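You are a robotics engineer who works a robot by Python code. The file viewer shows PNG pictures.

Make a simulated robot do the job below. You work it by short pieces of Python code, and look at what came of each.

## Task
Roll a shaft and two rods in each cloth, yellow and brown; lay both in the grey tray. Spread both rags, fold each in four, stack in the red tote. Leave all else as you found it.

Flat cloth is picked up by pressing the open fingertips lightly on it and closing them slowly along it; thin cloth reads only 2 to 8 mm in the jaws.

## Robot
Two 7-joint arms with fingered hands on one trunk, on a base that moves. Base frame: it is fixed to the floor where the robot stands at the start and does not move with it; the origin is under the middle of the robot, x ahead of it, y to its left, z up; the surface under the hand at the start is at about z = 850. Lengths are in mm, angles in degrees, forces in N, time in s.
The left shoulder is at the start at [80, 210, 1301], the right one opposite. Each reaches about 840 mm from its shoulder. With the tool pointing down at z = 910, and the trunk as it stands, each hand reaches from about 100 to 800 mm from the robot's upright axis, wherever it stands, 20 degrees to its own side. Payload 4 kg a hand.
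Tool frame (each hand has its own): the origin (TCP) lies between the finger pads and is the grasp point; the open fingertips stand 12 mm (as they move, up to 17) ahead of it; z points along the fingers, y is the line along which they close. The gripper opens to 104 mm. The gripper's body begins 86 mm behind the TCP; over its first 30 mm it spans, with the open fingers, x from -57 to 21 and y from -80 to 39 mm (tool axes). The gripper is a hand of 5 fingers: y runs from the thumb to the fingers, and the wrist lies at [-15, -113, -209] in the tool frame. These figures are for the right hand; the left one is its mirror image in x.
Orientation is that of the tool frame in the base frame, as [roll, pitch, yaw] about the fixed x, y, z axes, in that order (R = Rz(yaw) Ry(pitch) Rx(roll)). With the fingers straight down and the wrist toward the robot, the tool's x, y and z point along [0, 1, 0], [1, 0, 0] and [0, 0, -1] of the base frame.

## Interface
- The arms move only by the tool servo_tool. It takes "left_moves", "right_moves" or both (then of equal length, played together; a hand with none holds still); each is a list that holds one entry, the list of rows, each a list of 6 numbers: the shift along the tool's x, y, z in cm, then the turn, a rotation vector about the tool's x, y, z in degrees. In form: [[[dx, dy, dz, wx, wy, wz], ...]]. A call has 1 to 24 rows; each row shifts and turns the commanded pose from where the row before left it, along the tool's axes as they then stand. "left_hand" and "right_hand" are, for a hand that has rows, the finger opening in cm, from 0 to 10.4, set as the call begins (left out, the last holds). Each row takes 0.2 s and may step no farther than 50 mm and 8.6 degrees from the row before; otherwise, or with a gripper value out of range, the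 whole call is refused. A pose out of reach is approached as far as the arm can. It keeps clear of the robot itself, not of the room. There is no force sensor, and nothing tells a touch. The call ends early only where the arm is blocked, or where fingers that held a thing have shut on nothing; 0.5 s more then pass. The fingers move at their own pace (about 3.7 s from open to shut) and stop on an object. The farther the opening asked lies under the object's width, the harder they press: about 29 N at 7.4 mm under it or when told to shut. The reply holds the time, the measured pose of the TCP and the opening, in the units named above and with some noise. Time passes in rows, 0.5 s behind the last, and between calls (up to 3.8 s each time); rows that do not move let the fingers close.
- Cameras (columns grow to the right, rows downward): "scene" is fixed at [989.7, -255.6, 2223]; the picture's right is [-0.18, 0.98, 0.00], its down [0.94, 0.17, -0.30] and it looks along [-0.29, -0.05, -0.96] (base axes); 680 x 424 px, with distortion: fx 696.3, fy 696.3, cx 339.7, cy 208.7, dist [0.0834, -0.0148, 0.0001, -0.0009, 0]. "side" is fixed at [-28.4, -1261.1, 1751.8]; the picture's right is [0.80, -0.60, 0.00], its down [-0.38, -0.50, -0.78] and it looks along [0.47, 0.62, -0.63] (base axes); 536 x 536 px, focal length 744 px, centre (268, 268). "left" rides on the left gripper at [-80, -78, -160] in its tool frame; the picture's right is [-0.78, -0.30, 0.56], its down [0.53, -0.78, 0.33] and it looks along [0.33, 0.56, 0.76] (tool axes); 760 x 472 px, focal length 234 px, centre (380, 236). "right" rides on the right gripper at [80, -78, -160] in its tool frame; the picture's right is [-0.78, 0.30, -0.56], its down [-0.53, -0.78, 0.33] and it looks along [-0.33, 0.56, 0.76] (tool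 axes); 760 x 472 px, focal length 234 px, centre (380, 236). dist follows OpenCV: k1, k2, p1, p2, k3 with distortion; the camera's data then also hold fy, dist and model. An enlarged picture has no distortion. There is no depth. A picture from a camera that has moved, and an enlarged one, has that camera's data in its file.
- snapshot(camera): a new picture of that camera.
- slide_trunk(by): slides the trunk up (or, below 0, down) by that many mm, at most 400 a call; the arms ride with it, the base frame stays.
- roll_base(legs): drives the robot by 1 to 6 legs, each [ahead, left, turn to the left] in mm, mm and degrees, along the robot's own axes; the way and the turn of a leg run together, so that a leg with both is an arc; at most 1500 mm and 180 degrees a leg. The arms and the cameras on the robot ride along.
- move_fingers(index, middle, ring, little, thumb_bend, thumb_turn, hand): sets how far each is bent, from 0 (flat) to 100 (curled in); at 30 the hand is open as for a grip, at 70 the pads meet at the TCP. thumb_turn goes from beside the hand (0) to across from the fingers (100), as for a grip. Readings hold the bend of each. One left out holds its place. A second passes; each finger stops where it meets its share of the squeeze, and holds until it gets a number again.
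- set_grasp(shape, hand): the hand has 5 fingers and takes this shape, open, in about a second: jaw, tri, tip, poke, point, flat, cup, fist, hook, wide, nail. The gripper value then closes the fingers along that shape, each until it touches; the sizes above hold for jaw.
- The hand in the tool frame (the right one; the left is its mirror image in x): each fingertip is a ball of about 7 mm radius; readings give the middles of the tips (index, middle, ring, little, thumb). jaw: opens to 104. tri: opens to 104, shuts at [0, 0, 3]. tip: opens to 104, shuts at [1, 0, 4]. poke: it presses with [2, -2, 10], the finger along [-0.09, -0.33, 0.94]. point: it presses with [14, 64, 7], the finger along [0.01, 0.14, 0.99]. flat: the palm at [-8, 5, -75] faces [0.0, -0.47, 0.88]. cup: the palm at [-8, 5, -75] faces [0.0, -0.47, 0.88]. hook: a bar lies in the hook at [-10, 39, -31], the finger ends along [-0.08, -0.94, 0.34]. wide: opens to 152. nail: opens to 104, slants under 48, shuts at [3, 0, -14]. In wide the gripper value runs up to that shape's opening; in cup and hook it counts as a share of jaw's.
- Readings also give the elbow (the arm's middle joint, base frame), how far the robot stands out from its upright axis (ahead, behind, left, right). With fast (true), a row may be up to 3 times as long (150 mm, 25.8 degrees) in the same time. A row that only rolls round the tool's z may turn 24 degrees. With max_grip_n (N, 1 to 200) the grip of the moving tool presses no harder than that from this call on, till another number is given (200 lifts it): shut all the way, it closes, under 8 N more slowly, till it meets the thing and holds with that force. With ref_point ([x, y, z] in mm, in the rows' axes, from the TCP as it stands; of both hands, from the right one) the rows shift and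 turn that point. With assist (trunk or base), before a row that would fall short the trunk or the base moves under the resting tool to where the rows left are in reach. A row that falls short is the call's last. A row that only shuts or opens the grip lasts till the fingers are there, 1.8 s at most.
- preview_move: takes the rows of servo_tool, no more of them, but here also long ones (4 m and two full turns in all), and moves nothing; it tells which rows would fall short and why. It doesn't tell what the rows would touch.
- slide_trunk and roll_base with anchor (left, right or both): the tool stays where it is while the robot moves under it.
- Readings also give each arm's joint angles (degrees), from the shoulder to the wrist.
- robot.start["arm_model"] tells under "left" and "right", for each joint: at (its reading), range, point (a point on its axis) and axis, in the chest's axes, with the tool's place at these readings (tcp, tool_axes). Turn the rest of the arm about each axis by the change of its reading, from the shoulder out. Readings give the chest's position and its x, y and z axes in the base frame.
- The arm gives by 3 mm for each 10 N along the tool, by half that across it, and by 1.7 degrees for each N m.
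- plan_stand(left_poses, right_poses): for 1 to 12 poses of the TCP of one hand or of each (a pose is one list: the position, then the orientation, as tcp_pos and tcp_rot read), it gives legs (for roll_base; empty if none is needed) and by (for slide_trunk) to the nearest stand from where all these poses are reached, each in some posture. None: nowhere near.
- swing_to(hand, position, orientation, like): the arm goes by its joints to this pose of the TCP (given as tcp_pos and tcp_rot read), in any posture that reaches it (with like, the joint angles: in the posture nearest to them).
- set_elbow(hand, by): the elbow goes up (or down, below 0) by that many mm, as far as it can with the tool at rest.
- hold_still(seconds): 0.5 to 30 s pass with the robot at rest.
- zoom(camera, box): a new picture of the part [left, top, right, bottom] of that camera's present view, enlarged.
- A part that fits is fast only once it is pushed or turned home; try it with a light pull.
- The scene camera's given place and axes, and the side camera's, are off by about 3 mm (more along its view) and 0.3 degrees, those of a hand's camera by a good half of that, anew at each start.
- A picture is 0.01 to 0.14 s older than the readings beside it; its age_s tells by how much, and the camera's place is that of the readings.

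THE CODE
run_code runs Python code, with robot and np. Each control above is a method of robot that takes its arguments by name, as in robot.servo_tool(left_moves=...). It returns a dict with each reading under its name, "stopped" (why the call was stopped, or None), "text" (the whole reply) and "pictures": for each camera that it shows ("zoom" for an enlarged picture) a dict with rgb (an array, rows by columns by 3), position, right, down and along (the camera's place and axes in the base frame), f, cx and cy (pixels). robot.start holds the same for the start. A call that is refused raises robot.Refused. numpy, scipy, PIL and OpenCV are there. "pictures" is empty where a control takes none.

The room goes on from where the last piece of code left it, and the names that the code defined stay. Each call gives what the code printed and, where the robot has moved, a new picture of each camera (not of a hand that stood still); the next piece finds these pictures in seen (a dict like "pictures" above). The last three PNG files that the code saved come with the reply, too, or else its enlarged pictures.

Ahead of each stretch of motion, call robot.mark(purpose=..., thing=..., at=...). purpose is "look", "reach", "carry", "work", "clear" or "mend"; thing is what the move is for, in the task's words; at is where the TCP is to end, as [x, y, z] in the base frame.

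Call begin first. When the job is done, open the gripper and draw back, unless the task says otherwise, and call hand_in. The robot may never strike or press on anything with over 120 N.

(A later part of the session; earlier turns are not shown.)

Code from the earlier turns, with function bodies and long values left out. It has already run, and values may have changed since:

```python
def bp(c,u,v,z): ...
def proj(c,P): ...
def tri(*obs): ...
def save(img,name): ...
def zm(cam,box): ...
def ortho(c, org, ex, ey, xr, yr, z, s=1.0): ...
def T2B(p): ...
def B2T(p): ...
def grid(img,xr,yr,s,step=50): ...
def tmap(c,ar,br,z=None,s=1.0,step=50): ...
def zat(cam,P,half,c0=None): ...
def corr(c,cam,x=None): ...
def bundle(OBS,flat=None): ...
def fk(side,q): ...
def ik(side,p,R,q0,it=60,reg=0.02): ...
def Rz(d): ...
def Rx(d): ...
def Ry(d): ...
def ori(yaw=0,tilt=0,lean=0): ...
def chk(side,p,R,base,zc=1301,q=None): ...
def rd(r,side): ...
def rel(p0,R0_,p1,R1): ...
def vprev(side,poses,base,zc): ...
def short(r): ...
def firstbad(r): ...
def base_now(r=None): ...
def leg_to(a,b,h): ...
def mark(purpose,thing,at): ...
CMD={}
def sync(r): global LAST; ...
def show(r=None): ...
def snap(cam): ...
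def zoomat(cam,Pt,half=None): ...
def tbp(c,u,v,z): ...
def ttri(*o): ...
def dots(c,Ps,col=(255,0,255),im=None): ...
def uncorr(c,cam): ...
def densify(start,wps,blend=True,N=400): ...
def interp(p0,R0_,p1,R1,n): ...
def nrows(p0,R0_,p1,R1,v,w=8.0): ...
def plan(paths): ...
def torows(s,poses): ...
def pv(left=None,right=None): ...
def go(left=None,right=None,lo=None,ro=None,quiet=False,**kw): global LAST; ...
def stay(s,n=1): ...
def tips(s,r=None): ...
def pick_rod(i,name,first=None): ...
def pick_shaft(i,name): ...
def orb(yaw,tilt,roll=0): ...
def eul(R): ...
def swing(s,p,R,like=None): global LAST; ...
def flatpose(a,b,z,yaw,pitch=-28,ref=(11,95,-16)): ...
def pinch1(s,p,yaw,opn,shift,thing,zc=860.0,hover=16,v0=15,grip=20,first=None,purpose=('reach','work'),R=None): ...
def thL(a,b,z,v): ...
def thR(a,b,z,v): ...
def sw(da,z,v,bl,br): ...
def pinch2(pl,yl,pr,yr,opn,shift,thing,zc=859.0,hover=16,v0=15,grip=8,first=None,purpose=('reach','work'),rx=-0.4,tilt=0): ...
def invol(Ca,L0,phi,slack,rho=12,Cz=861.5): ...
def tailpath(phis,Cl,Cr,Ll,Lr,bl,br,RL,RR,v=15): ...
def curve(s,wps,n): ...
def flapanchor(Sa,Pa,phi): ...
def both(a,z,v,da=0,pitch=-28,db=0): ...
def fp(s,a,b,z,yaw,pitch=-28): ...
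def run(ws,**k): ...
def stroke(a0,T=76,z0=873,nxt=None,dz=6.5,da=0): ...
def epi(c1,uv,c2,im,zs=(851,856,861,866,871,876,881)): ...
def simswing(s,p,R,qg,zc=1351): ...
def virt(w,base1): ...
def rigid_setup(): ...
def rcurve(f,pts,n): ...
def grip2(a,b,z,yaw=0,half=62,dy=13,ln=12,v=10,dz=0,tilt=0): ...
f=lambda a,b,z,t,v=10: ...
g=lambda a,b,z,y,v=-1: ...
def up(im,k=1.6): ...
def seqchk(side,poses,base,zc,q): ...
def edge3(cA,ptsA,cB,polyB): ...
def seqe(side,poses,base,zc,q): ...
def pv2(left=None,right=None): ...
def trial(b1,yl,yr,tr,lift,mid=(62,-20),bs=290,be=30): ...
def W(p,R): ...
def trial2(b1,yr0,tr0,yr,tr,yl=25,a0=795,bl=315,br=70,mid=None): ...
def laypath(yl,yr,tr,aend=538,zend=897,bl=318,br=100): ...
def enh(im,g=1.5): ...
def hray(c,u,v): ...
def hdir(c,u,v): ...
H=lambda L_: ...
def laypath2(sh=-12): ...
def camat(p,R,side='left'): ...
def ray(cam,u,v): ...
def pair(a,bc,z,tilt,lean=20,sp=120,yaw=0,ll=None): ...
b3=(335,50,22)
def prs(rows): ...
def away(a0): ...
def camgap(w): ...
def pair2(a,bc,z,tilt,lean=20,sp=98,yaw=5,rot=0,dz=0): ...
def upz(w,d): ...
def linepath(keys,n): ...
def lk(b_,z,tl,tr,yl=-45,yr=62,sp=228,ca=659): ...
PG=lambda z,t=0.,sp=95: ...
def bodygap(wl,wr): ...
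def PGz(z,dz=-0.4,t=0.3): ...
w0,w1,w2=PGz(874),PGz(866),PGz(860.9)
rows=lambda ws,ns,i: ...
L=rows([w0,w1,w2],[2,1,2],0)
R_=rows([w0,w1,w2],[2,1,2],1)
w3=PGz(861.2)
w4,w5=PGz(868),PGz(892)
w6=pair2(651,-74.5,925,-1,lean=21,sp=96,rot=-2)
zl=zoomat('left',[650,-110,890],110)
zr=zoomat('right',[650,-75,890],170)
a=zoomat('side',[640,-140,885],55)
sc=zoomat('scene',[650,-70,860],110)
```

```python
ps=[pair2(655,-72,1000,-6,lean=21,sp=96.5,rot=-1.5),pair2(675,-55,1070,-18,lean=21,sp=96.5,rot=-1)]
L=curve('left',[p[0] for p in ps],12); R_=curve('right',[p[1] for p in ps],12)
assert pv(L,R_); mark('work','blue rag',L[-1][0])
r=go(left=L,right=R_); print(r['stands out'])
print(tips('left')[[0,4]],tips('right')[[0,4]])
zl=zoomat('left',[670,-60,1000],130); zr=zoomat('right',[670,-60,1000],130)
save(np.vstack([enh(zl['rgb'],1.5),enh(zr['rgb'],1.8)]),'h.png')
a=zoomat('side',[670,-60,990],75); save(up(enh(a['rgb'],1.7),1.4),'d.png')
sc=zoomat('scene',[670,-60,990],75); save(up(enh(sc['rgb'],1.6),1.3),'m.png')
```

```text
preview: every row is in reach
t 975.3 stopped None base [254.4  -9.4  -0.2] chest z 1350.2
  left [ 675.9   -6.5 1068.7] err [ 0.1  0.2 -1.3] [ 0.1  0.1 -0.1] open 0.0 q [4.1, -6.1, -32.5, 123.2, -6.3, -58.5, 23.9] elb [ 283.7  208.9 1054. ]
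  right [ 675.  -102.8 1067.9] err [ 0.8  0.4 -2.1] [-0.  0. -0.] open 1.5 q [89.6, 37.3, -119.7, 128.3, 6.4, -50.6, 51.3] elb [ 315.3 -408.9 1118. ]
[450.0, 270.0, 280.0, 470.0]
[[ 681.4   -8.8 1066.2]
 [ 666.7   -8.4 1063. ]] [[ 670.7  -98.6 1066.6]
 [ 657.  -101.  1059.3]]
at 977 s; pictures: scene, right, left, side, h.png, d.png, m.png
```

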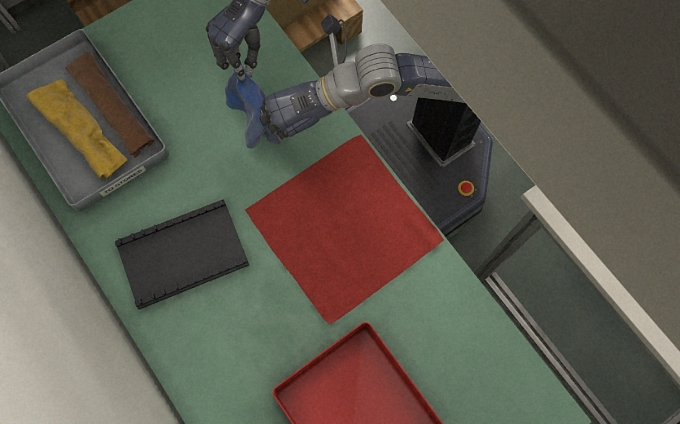

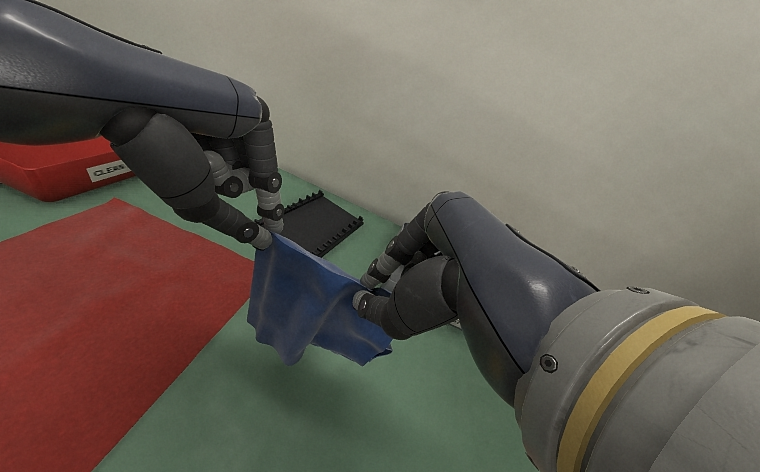

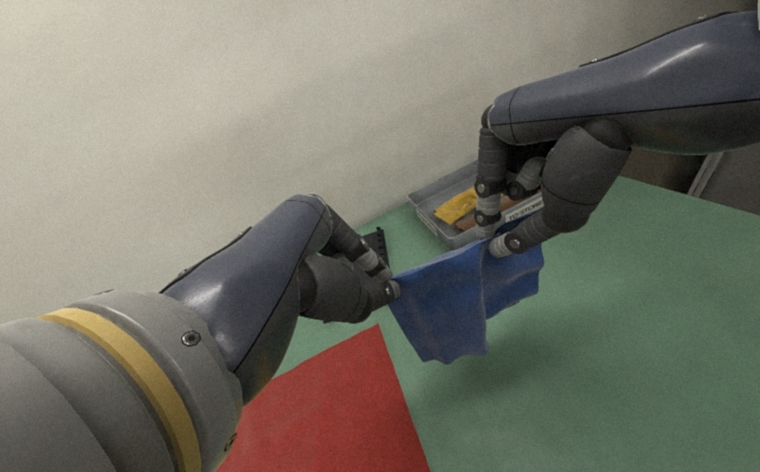

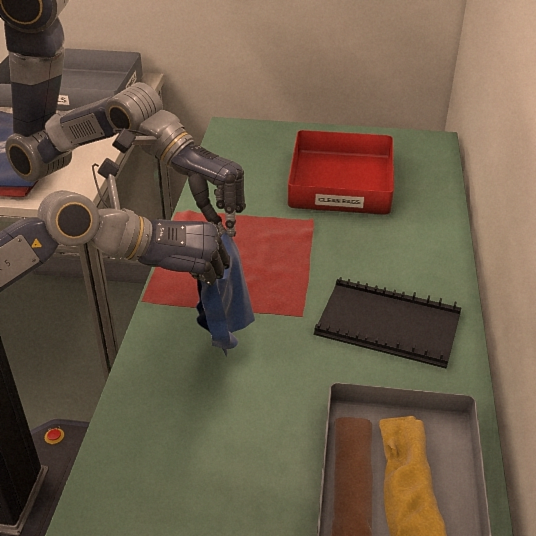

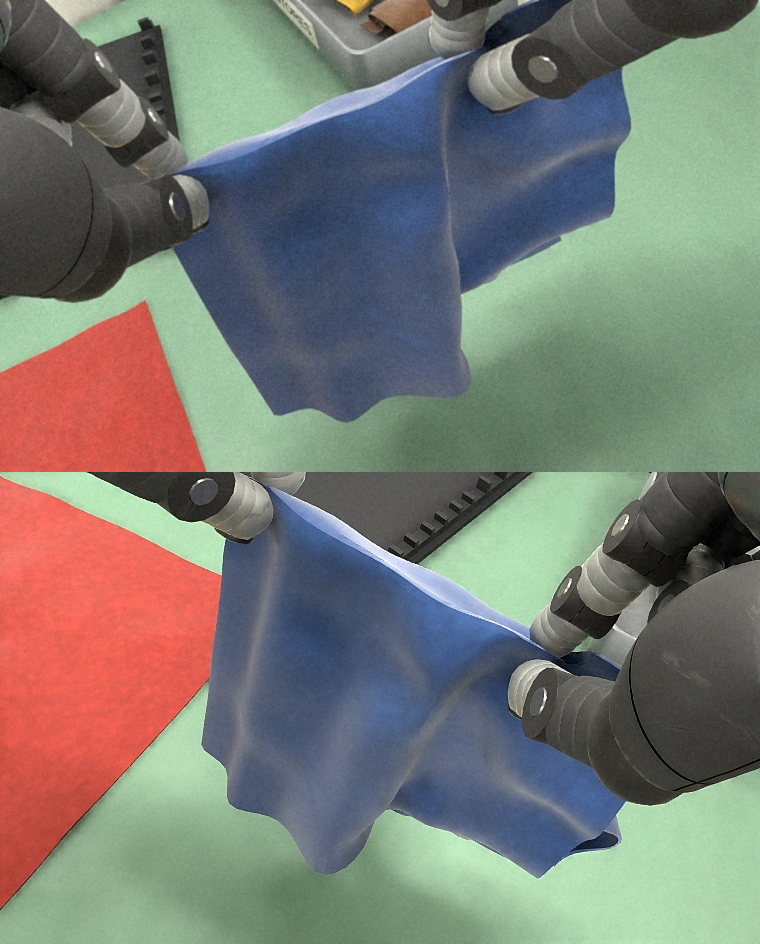

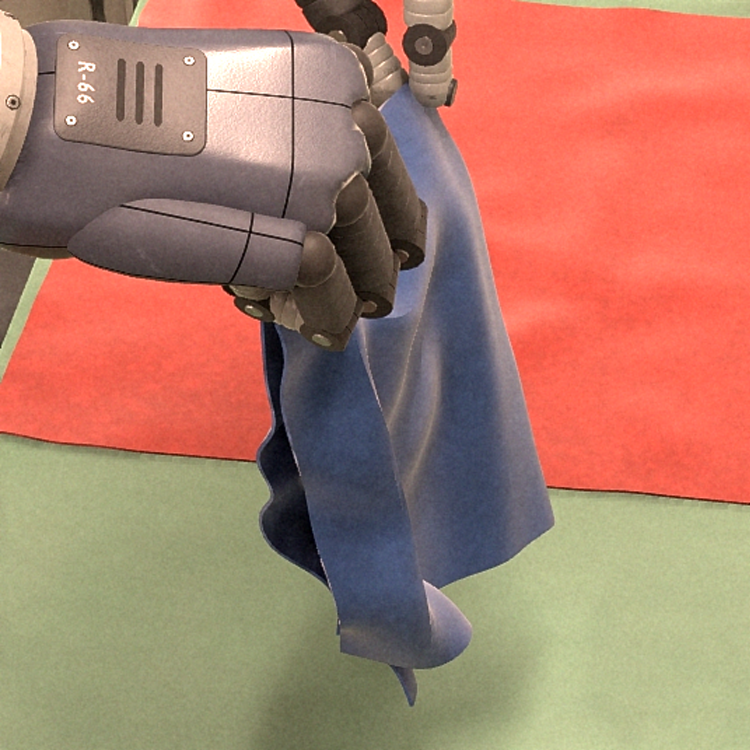

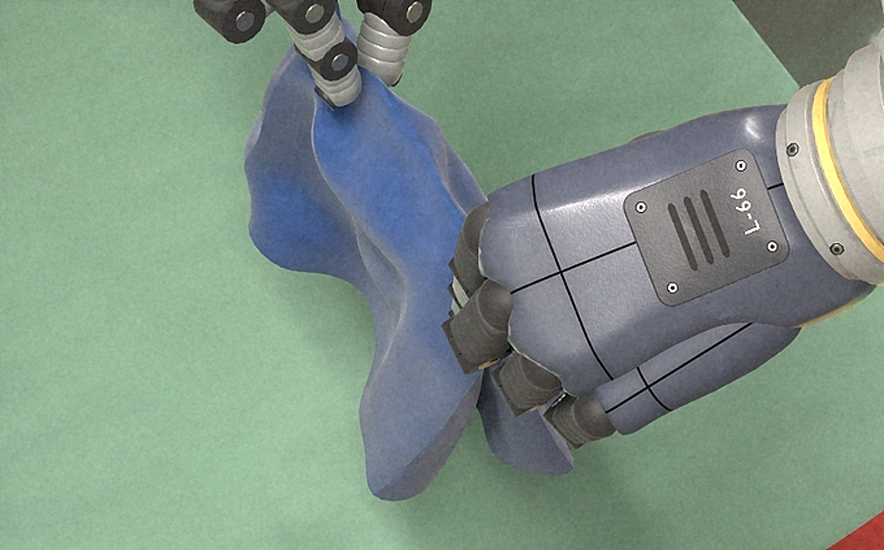

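```python
show()
zl=zoomat('left',[670,-60,1000],130); zr=zoomat('right',[670,-60,1000],130)
a=zoomat('side',[670,-60,990],75); sc=zoomat('scene',[670,-60,990],75)
print('near-left',ttri((zl,275,414),(zr,203,746-472)))
print('near wave',ttri((zl,347,421),(zr,232,803-472)))
print('near lobe',ttri((zl,465,390),(zr,328,873-472)))
print('near-right',ttri((zl,610,214),(zr,540,878-472)),ttri((zl,560,240),(zr,540,878-472)))
print('far-left',ttri((a,553/1.4,523/1.4),(sc,385/1.3,498/1.3)))
print('near-left scene',ttri((zl,275,414),(sc,572/1.3,470/1.3)))
print('far right lobe',ttri((a,471/1.4,630/1.4),(sc,250/1.3,230/1.3)))
save(np.vstack([enh(zl['rgb'],1.5),enh(zr['rgb'],1.8)]),'h.png'); save(up(enh(a['rgb'],1.7),1.4),'d.png'); save(up(enh(sc['rgb'],1.6),1.3),'m.png')
```

```text
t 975.3 stopped None base [254.4  -9.4  -0.2] chest z 1350.2
  left [ 675.9   -6.5 1068.7] err [ 0.1  0.2 -1.3] [ 0.1  0.1 -0.1] open 0.0 q [4.1, -6.1, -32.5, 123.2, -6.3, -58.5, 23.9] elb [ 283.7  208.9 1054. ]
  right [ 675.  -102.8 1067.9] err [ 0.8  0.4 -2.1] [-0.  0. -0.] open 1.5 q [89.6, 37.3, -119.7, 128.3, 6.4, -50.6, 51.3] elb [ 315.3 -408.9 1118. ]
near-left (array([666.5,   0.6, 930.1]), array([0.2, 0.2]))
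near wave (array([651.2, -22.8, 933.4]), array([0.3, 0.3]))
near lobe (array([643.5, -66. , 931.9]), array([1.1, 1.1]))
near-right (array([ 651.7, -131.7,  979.4]), array([0.4, 0.4])) (array([ 689. , -145.7,  901.7]), array([0.5, 0.5]))
far-left (array([720.3, -36.6, 911.7]), array([1.9, 1.9]))
near-left scene (array([664.2,   0.5, 934.6]), array([0.2, 0.2]))
far right lobe (array([ 708.9, -129. ,  951.4]), array([1.9, 1.9]))
at 978 s; pictures: h.png, d.png, m.png
```

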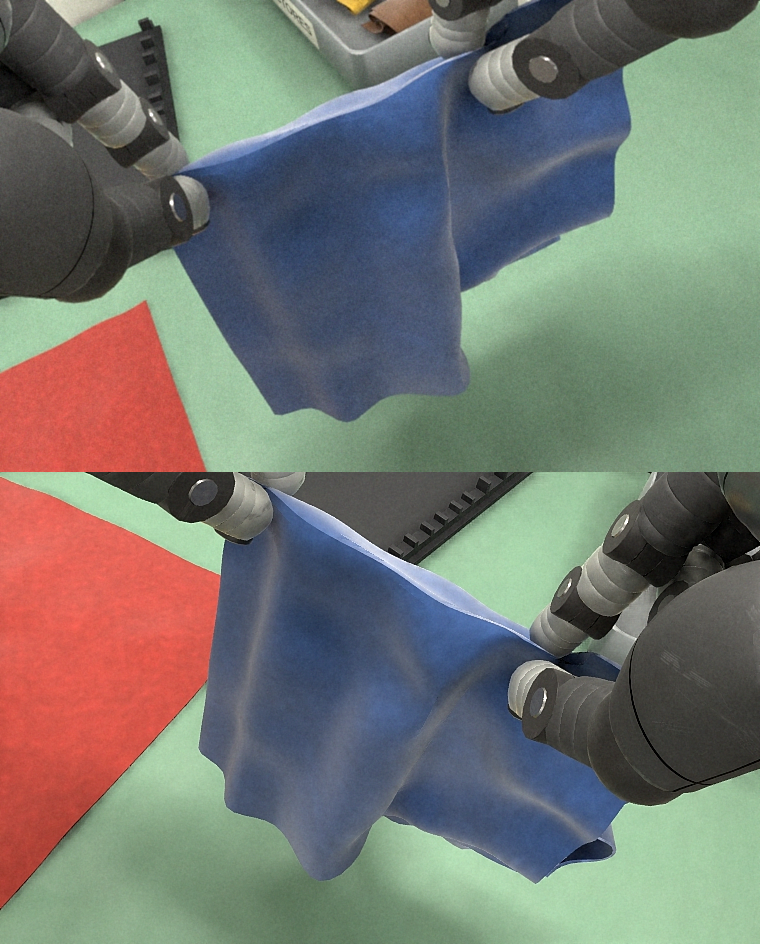

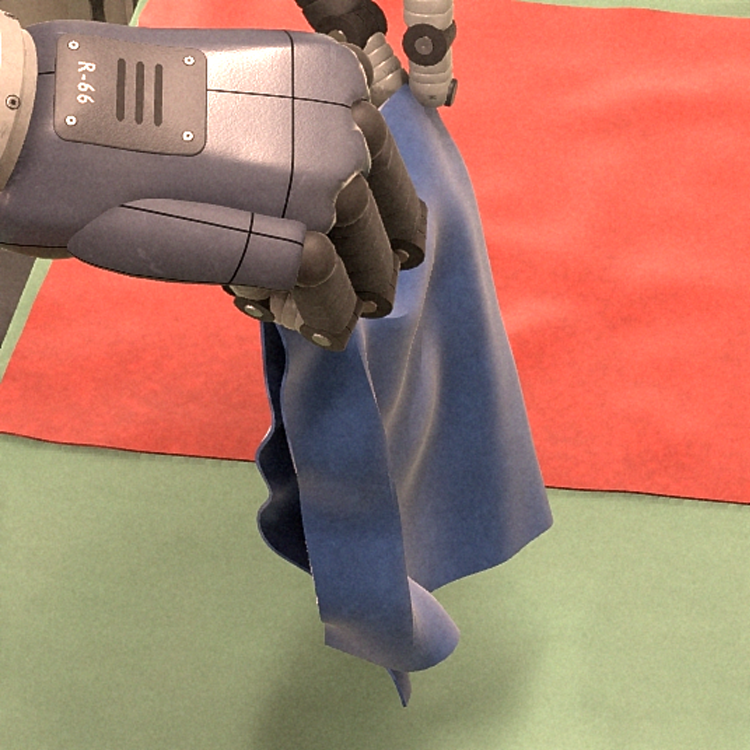

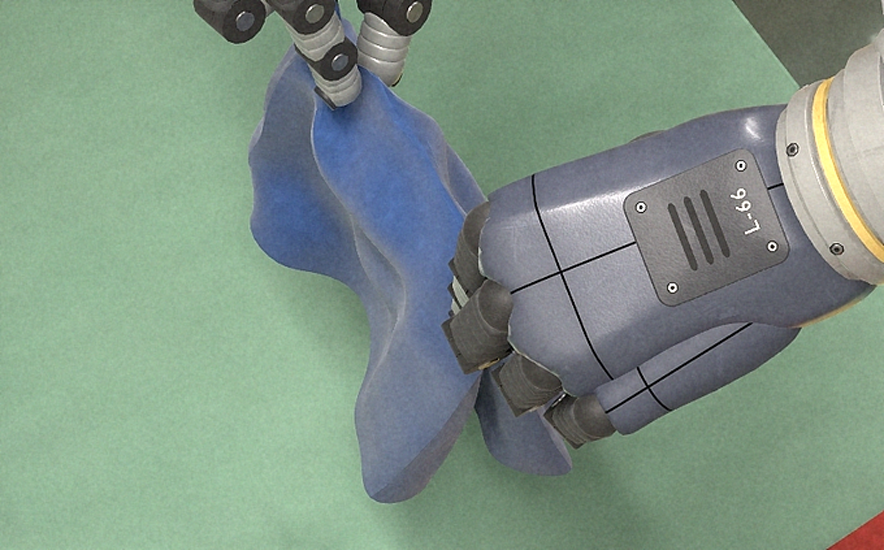

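```python
zt=zoomat('side',[838,503,890],75); zs_=zoomat('scene',[800,480,890],110)
save(np.hstack([enh(tmap(zt,(700,980),(350,660),907,2,20),1.4),enh(tmap(zs_,(700,980),(350,660),907,2,20),1.4),enh(tmap(zs_,(700,980),(350,660),853,2,20),1.4)]),'m.png')
PT=lambda a_,b_,z,t,rot=3: pair2(a_,b_,z,t,lean=21,sp=96.5,rot=rot)
path=[PT(790,330,1088,-22,12),PT(878,497,1088,-28),PT(882,497,1025,-28),PT(918,497,1018,-28),PT(900,497,990,-25),PT(850,497,940,-17),PT(795,497,892,-7)]
for d in (0,30):
    wt=[upz(virt(w,b3),d) for w in path]
    r=pv2([w[0] for w in wt],[w[1] for w in wt])
```

```text
preview: every row is in reach
preview: every row is in reach
at 978 s; pictures: scene, side, m.png
```

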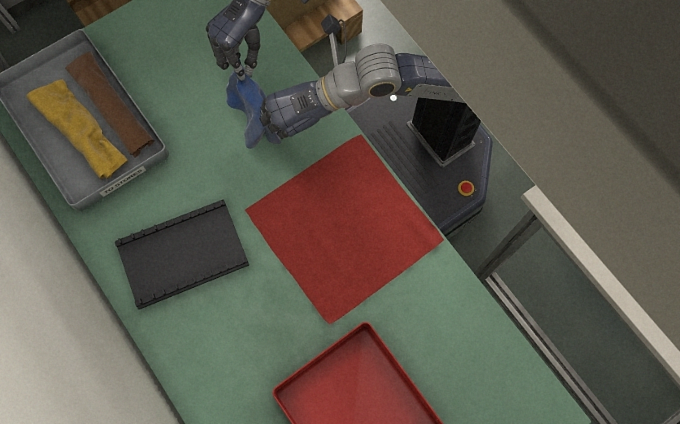

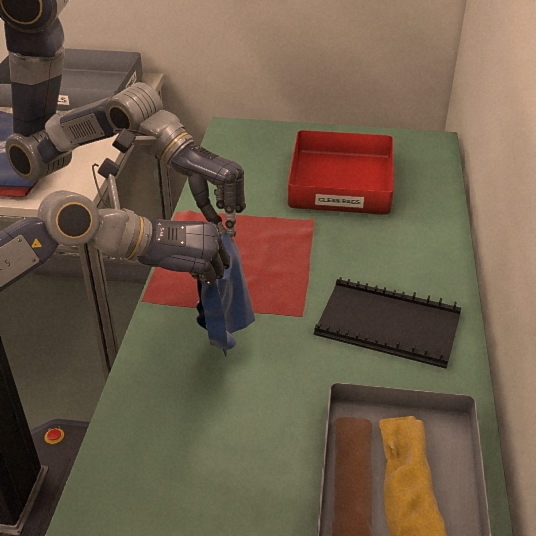

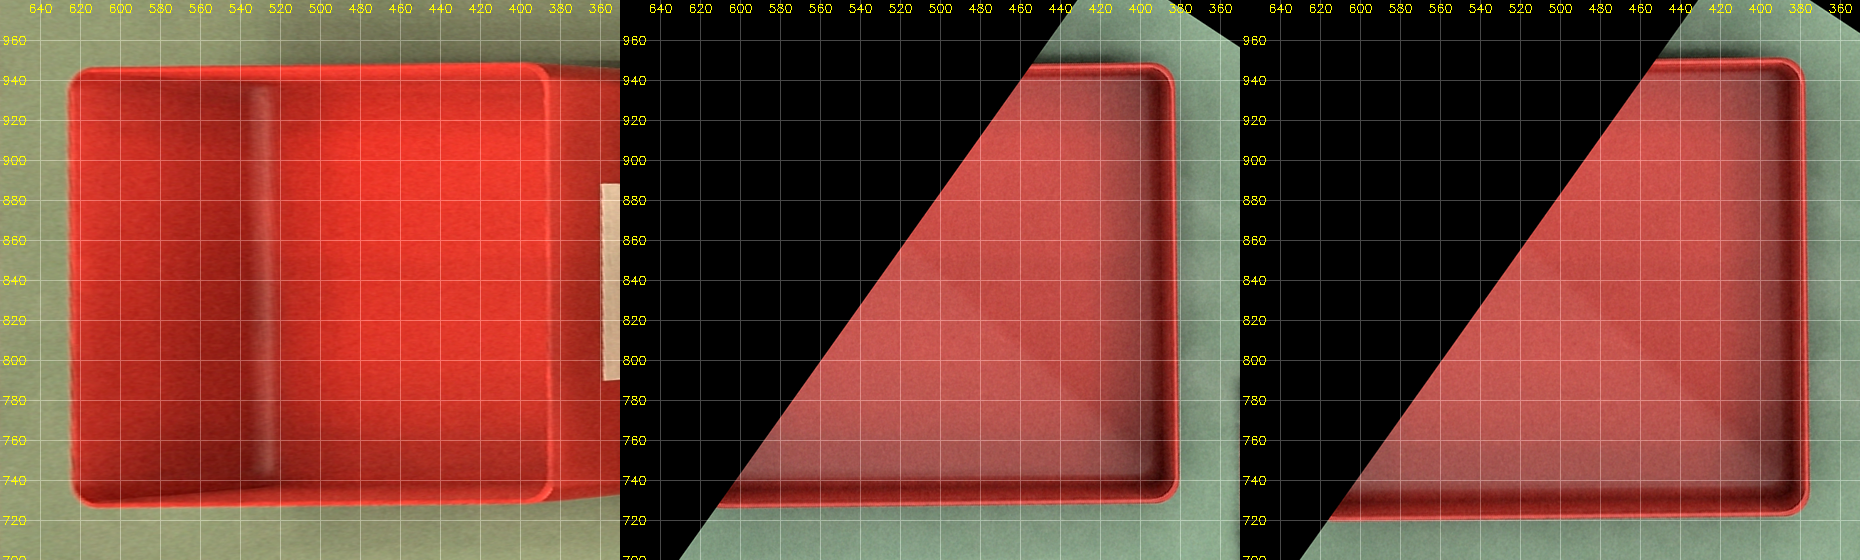

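```python
mark('carry','blue rag',path[1][0][0])
r=robot.roll_base(legs=[leg_to(*b3)]); 
cm={s:virt(((CMD[s][0],CMD[s][1],0),),base_now())[0] for s in CMD}
sync(r); show(r); print(r['stands out'])
pl,_=CMD['left']; pr,_=CMD['right']; print(np.linalg.norm(pl-pr))
ws=[PT(775,300,1092,-22,15),PT(865,480,1092,-28),PT(880,497,1075,-28),PT(882,497,1030,-28)]
L=curve('left',[w[0] for w in ws],22); R_=curve('right',[w[1] for w in ws],22)
print([round(np.linalg.norm(l[0]-r_[0]),1) for l,r_ in zip(L,R_)],[round(camgap((l,r_))) for l,r_ in zip(L,R_)])
print([tuple(((l[0]+r_[0])/2).round().astype(int).tolist()) for l,r_ in zip(L,R_)])
ok=pv(L,R_)
```

```text
t 979.9 stopped None base [330.5  51.6  22.4] chest z 1350.2
  left [ 723.2  217.3 1068.4] err [0. 0. 0.] [0. 0. 0.] open 0.0 q [4.2, -6.1, -32.5, 123.2, -6.3, -58.5, 23.9] elb [ 278.1  264.8 1054. ]
  right [ 759.5  127.9 1067.7] err [0. 0. 0.] [0. 0. 0.] open 1.5 q [89.6, 37.3, -119.8, 128.3, 6.3, -50.6, 51.3] elb [ 544.7 -293.3 1118. ]
[450.0, 270.0, 280.0, 470.0]
96.45356395696324
[np.float64(96.4), np.float64(96.3), np.float64(96.2), np.float64(96.2), np.float64(96.1), np.float64(96.0), np.float64(95.9), np.float64(95.7), np.float64(95.5), np.float64(95.3), np.float64(95.0), np.float64(94.8), np.float64(94.5), np.float64(94.3), np.float64(94.2), np.float64(94.2), np.float64(94.3), np.float64(95.4), np.float64(96.3), np.float64(96.5), np.float64(96.5), np.float64(96.5)] [75, 75, 75, 75, 75, 75, 74, 74, 74, 74, 73, 73, 73, 73, 72, 72, 73, 74, 75, 75, 75, 75]
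[(744, 182, 1070), (747, 193, 1072), (750, 207, 1074), (755, 222, 1077), (759, 239, 1080), (765, 258, 1083), (771, 278, 1086), (779, 298, 1088), (787, 319, 1090), (796, 340, 1091), (806, 361, 1092), (816, 382, 1092), (826, 402, 1092), (836, 422, 1092), (846, 442, 1091), (856, 460, 1090), (865, 477, 1088), (874, 491, 1081), (879, 496, 1066), (881, 497, 1052), (882, 497, 1040), (882, 497, 1030)]
preview: every row is in reach
at 980 s; pictures: scene, right, left, side
```

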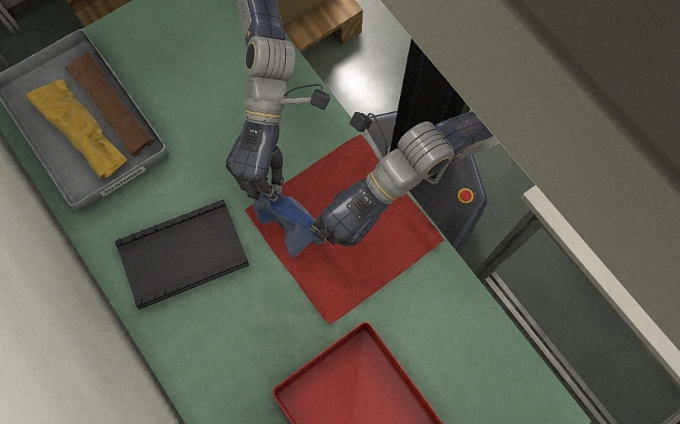

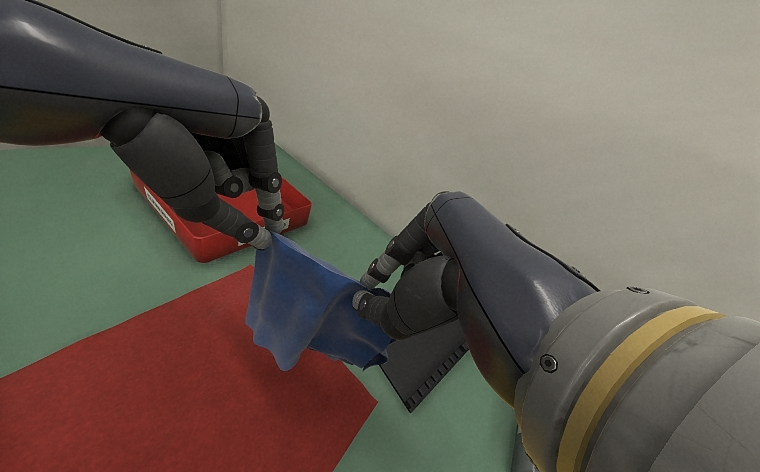

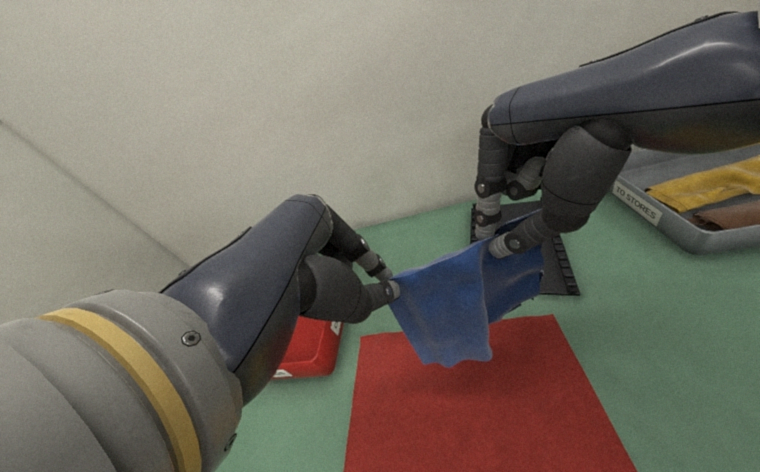

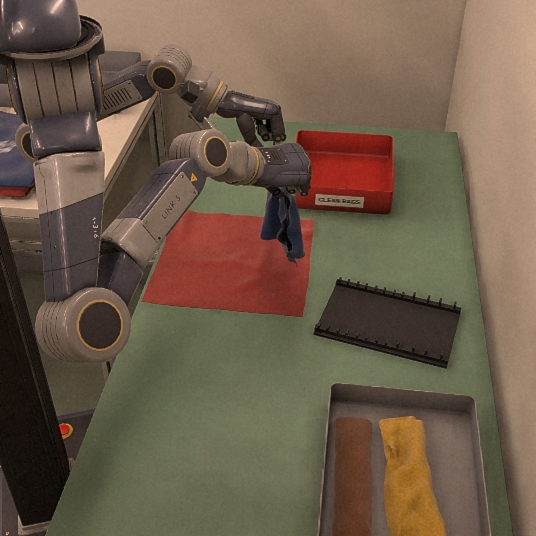

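```python
show()
assert pv(L,R_); mark('carry','blue rag',L[-1][0])
r=go(left=L,right=R_); print(r['stands out'],tips('left')[[0,4]],tips('right')[[0,4]])
zl=zoomat('left',[880,490,930],160); zr=zoomat('right',[880,490,930],160)
save(np.vstack([enh(zl['rgb'],1.5),enh(zr['rgb'],1.8)]),'h.png')
a=zoomat('side',[870,490,930],70); save(up(enh(a['rgb'],1.6),1.4),'d.png')
sc=zoomat('scene',[850,470,900],110); save(up(enh(sc['rgb'],1.5),1.3),'m.png')
```

```text
t 979.9 stopped None base [330.5  51.6  22.4] chest z 1350.2
  left [ 723.2  217.3 1068.4] err [0. 0. 0.] [0. 0. 0.] open 0.0 q [4.2, -6.1, -32.5, 123.2, -6.3, -58.5, 23.9] elb [ 278.1  264.8 1054. ]
  right [ 759.5  127.9 1067.7] err [0. 0. 0.] [0. 0. 0.] open 1.5 q [89.6, 37.3, -119.8, 128.3, 6.3, -50.6, 51.3] elb [ 544.7 -293.3 1118. ]
preview: every row is in reach
t 989.3 stopped None base [330.5  51.6  22.4] chest z 1350.8
  left [ 879.9  545.3 1030.2] err [0.4 0.1 0.2] [ 0.  -0.   0.2] open 0.0 q [24.0, 46.4, -5.1, 42.8, 70.3, -62.5, -62.7] elb [ 464.9  425.6 1130. ]
  right [ 884.9  448.8 1031. ] err [ 0.4 -0.   1. ] [-0.1 -0.2  0.1] open 2.1 q [-21.3, 54.0, -58.9, 44.9, -25.4, -57.0, 101.7] elb [ 669.5   40.2 1166. ]
[720.0, 270.0, 460.0, 290.0] [[ 885.9  543.5 1028.7]
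 [ 872.1  542.8 1023. ]] [[ 879.7  451.  1028.4]
 [ 868.6  448.2 1018.7]]
at 991 s; pictures: scene, right, left, side, h.png, d.png, m.png
```

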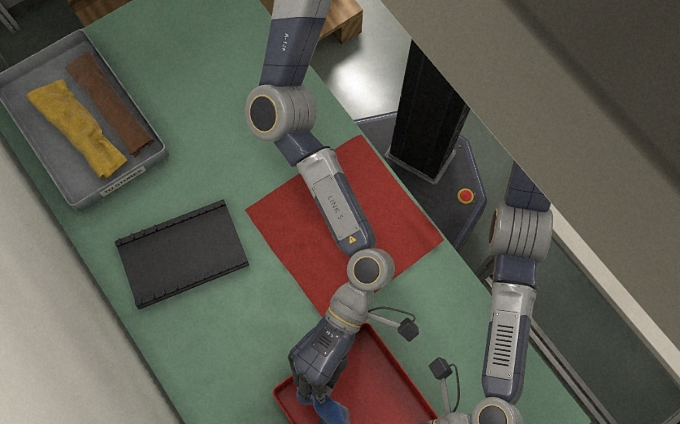

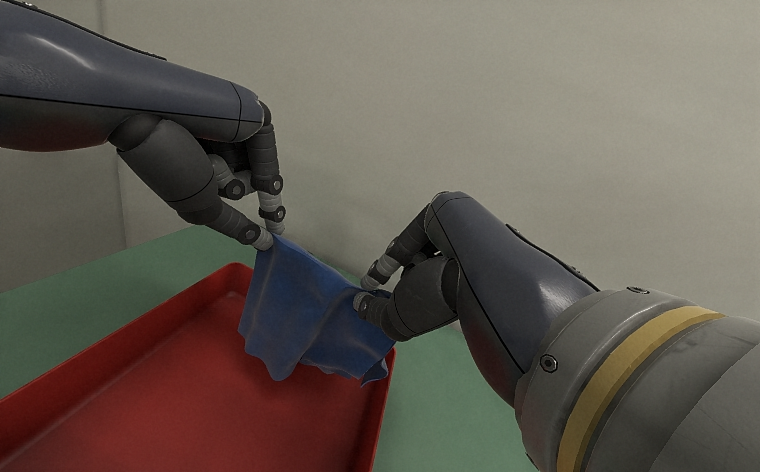

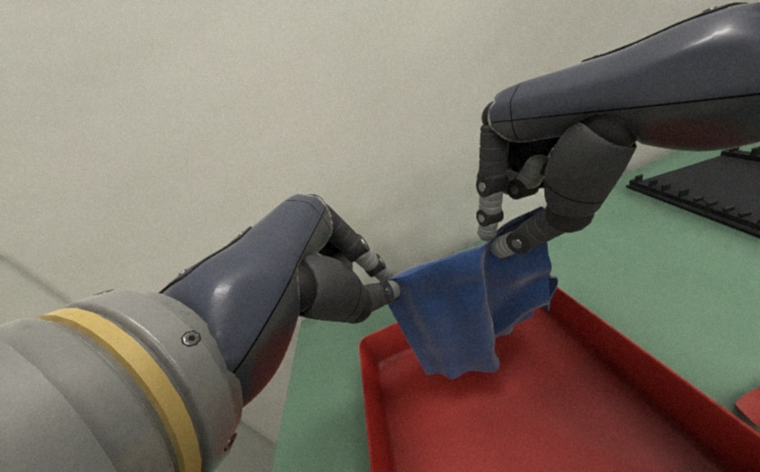

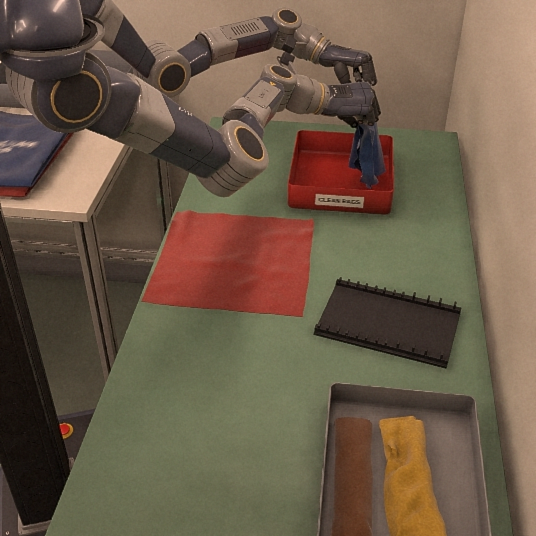

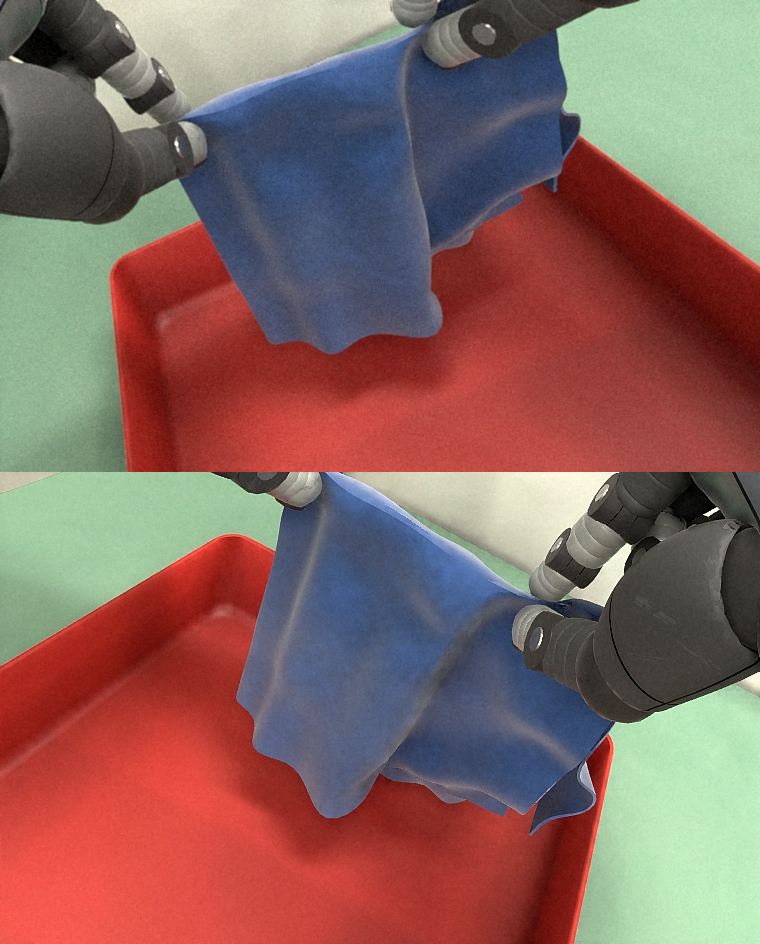

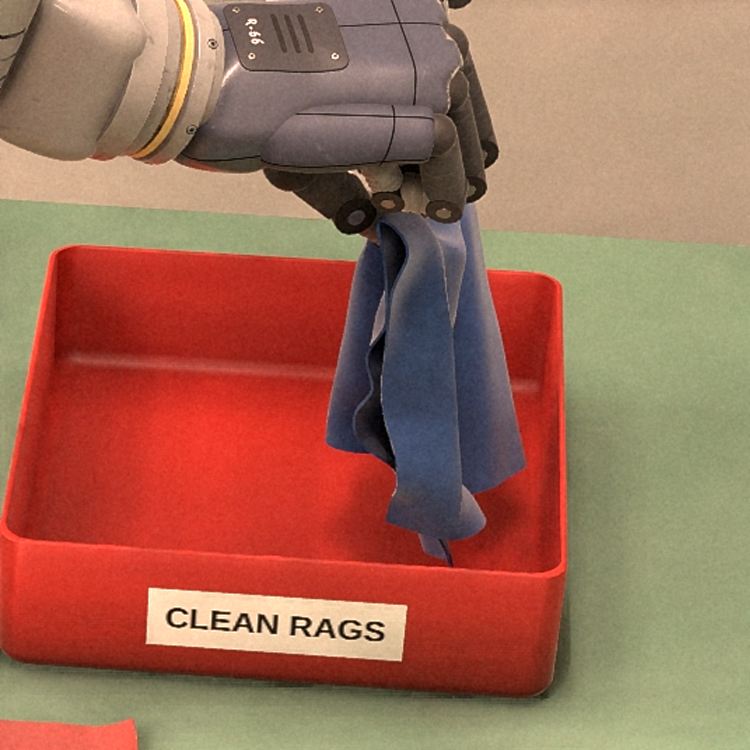

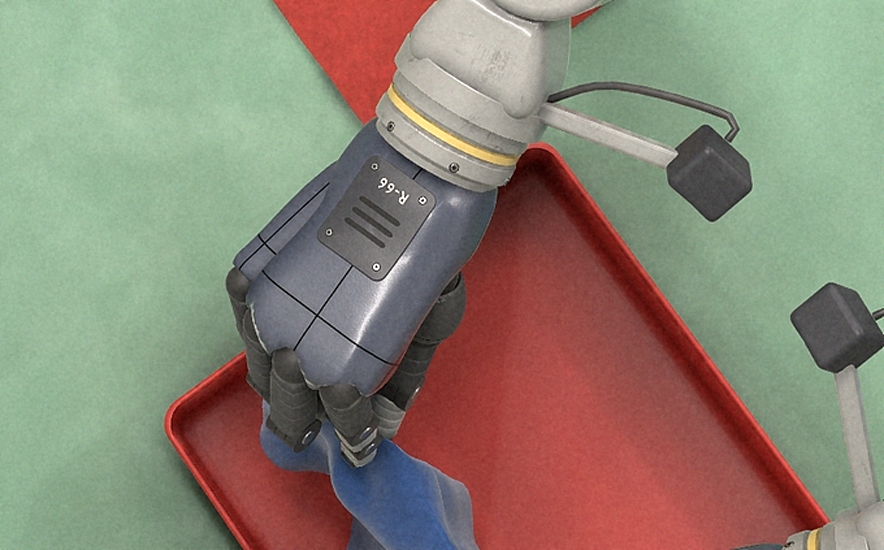

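```python
def laytote(z0=0,af=930,ae=782,bc=497):
    ws=[PT(af-8,bc,1024+z0,-30),PT(af+4,bc,1000+z0,-30),PT(af-28,bc,970+z0,-25),PT(845,bc,926+z0,-15),PT(ae,bc,889+z0*0.6,-6)]
    return curve('left',[w[0] for w in ws],21),curve('right',[w[1] for w in ws],21)
L,R_=laytote()
print([tuple(((l[0]+r_[0])/2)[[0,2]].round().astype(int).tolist()) for l,r_ in zip(L,R_)],min(camgap((l,r_)) for l,r_ in zip(L,R_)))
ok=pv(L,R_)
```

```text
[(888, 1029), (896, 1028), (906, 1026), (917, 1023), (926, 1015), (929, 1002), (923, 990), (913, 980), (902, 971), (890, 961), (879, 952), (867, 943), (855, 935), (844, 926), (832, 919), (822, 912), (811, 906), (802, 901), (794, 896), (787, 892), (782, 889)] 75.06652017131931
preview: every row is in reach
at 991 s; pictures: scene, side
```

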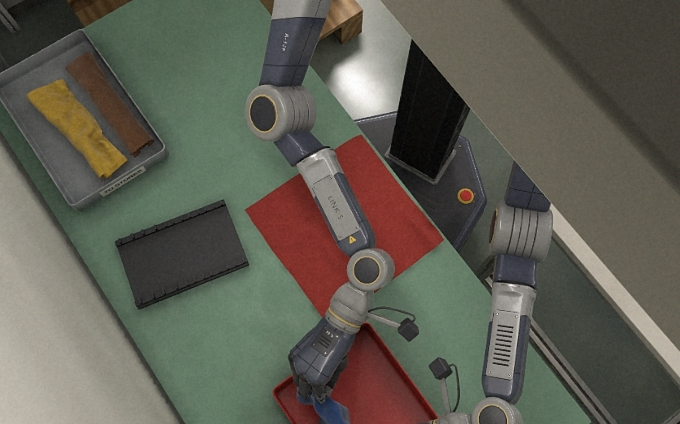

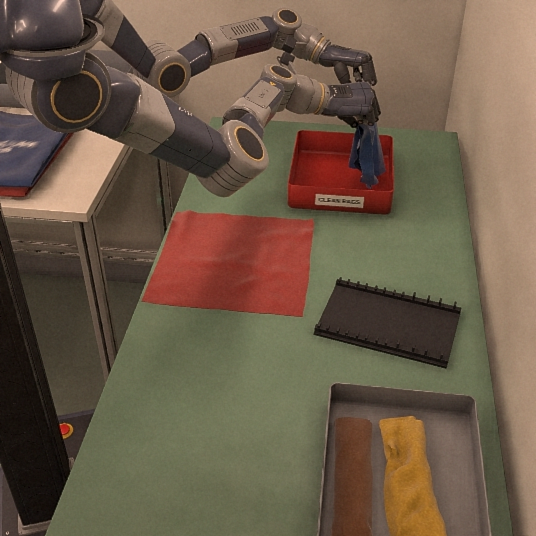

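```python
mark('carry','blue rag',L[-1][0])
r=go(left=L,right=R_); print(tips('left')[[0,4]],tips('right')[[0,4]])
zl=zoomat('left',[840,490,865],170); zr=zoomat('right',[840,490,865],170)
save(np.vstack([enh(zl['rgb'],1.6),enh(zr['rgb'],2.0)]),'h.png')
a=zoomat('side',[830,490,890],70); save(up(enh(a['rgb'],1.6),1.4),'d.png')
sc=zoomat('scene',[850,470,870],110); save(up(enh(sc['rgb'],1.5),1.3),'m.png')
```

```text
t 995.2 stopped None base [330.5  51.6  22.4] chest z 1350.1
  left [779.8 545.  889.1] err [ 0.4 -0.2  0.1] [-0.3 -0.1  0.2] open 0.0 q [31.3, 40.6, -14.1, 37.6, 59.7, -65.5, -58.0] elb [ 428.8  425.4 1110. ]
  right [784.4 449.  889.3] err [-0.1  0.2  0.3] [-0.1  0.2  0.1] open 2.1 q [-31.3, 47.8, -52.1, 34.2, -12.5, -50.1, 105.2] elb [ 625.9   52.1 1140. ]
[[784.8 543.  885.5]
 [769.9 542.3 885.4]] [[778.6 451.1 888.8]
 [764.7 448.2 884.2]]
at 995 s; pictures: scene, right, left, side, h.png, d.png, m.png
```

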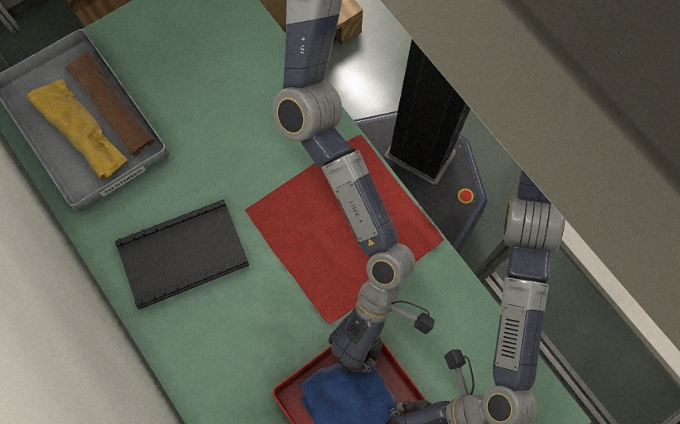

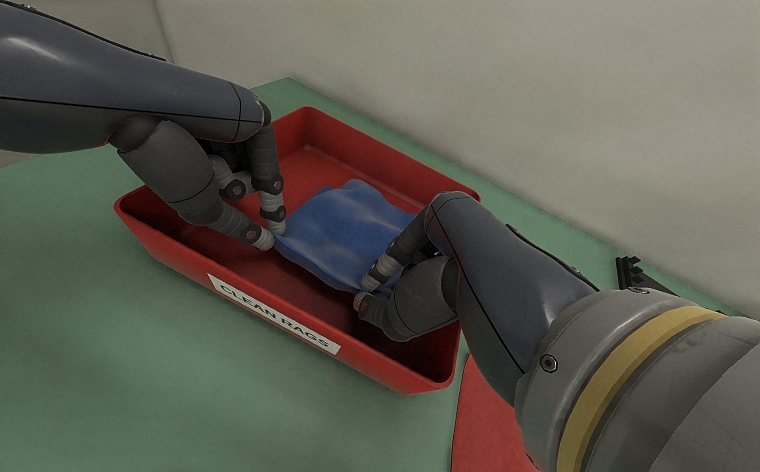

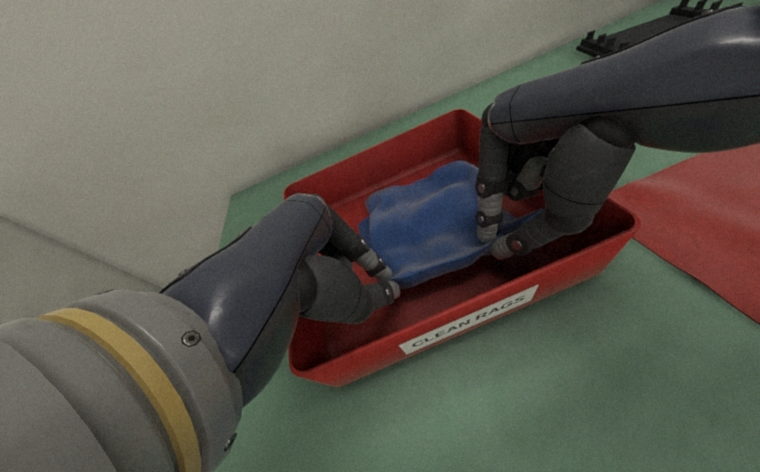

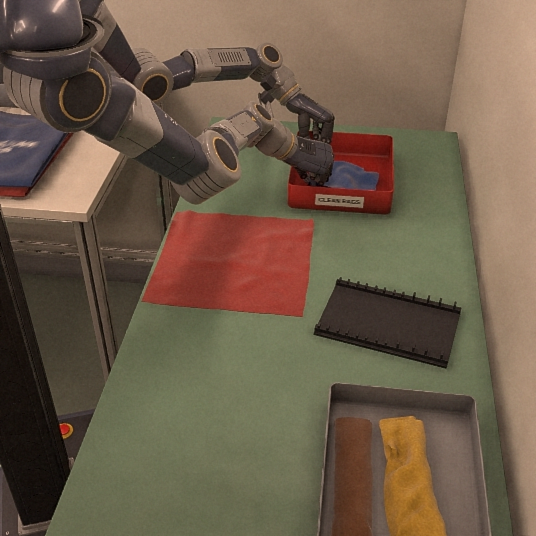

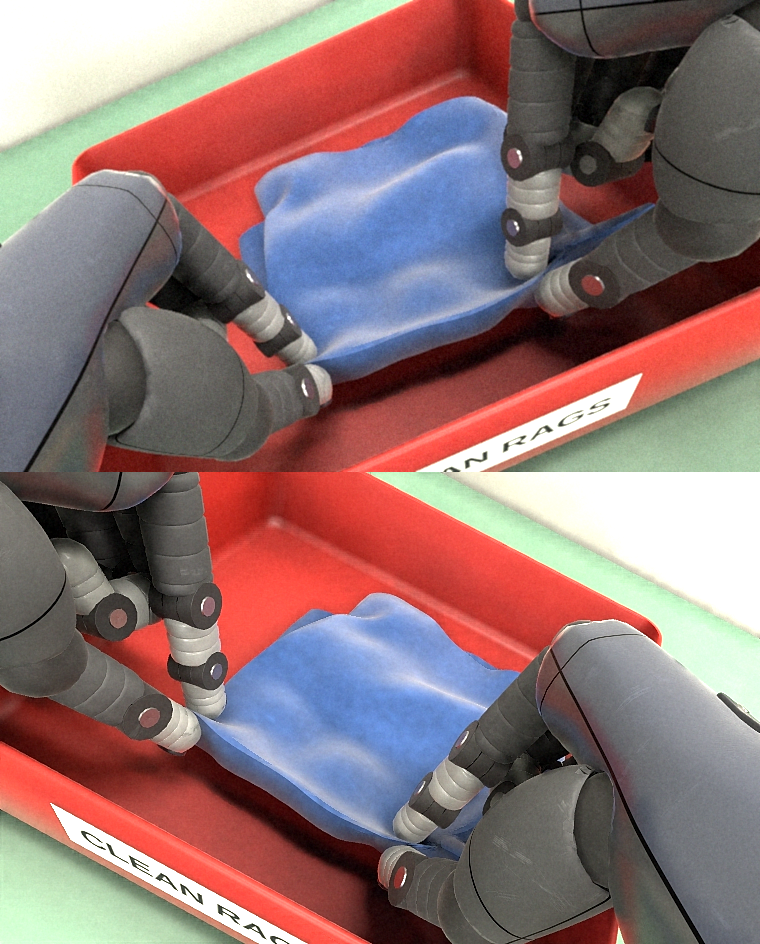

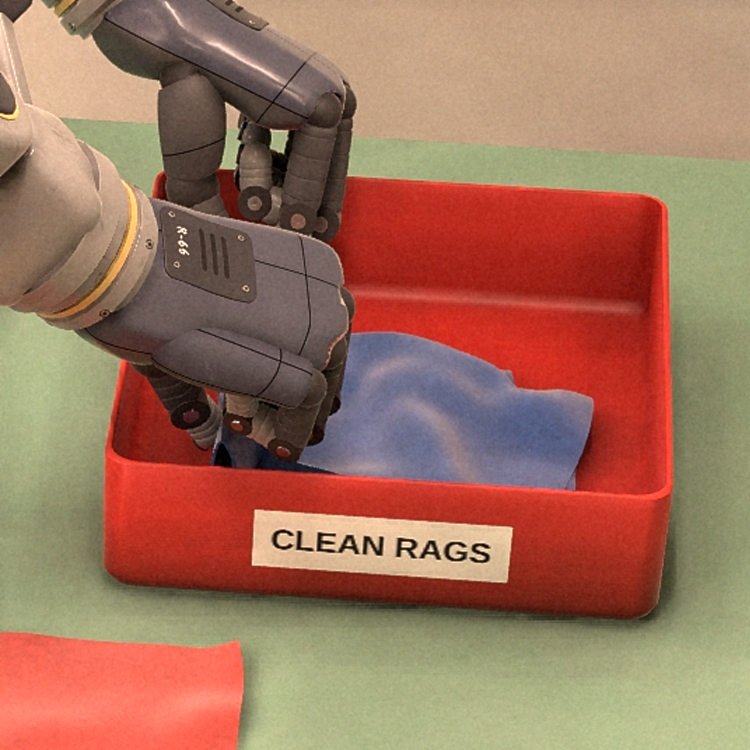

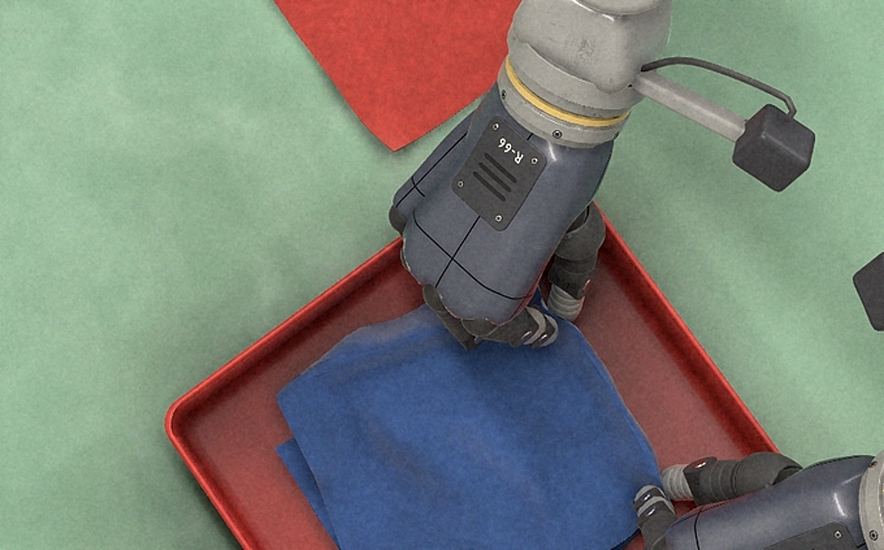

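```python
w1=PT(781,497,884,-4); w2=PT(780,497,886,-3); w3=pair2(783,497,915,-4,lean=21,sp=100,rot=3); w4=pair2(770,490,975,-10,lean=19,sp=135,rot=5)
L=rows([w1,w2,w3,w4],[2,3,2,4],0); R_=rows([w1,w2,w3,w4],[2,3,2,4],1)
assert pv(L,R_); mark('clear','blue rag',L[-1][0])
r=go(left=L,right=R_,lo=24,ro=24)
zl=zoomat('left',[840,490,865],150); zr=zoomat('right',[840,490,865],150)
save(np.vstack([enh(zl['rgb'],1.6),enh(zr['rgb'],2.0)]),'h.png')
a=zoomat('side',[830,490,890],70); save(up(enh(a['rgb'],1.6),1.4),'d.png')
sc=zoomat('scene',[850,470,870],110); cl=snap('left'); cr=snap('right')
save(np.hstack([enh(tmap(c_,(720,960),(380,630),862,2.4,20),1.7) for c_ in (sc,cl,cr)]),'m.png')
```

```text
preview: every row is in reach
t 997.9 stopped None base [330.5  51.6  22.4] chest z 1350.6
  left [764.1 557.3 974.8] err [-0.   0.  -0.2] [ 0.   0.1 -0. ] open 26.7 q [36.4, 36.5, -13.9, 59.5, 55.8, -74.2, -47.2] elb [ 406.1  418.6 1098. ]
  right [775.6 422.8 975.5] err [-0.3  0.1  0.5] [ 0.2 -0.1 -0.1] open 23.4 q [-21.3, 44.2, -54.3, 60.4, -13.4, -67.1, 93.8] elb [ 643.    15.8 1127. ]
at 998 s; pictures: scene, right, left, side, h.png, d.png, m.png
```

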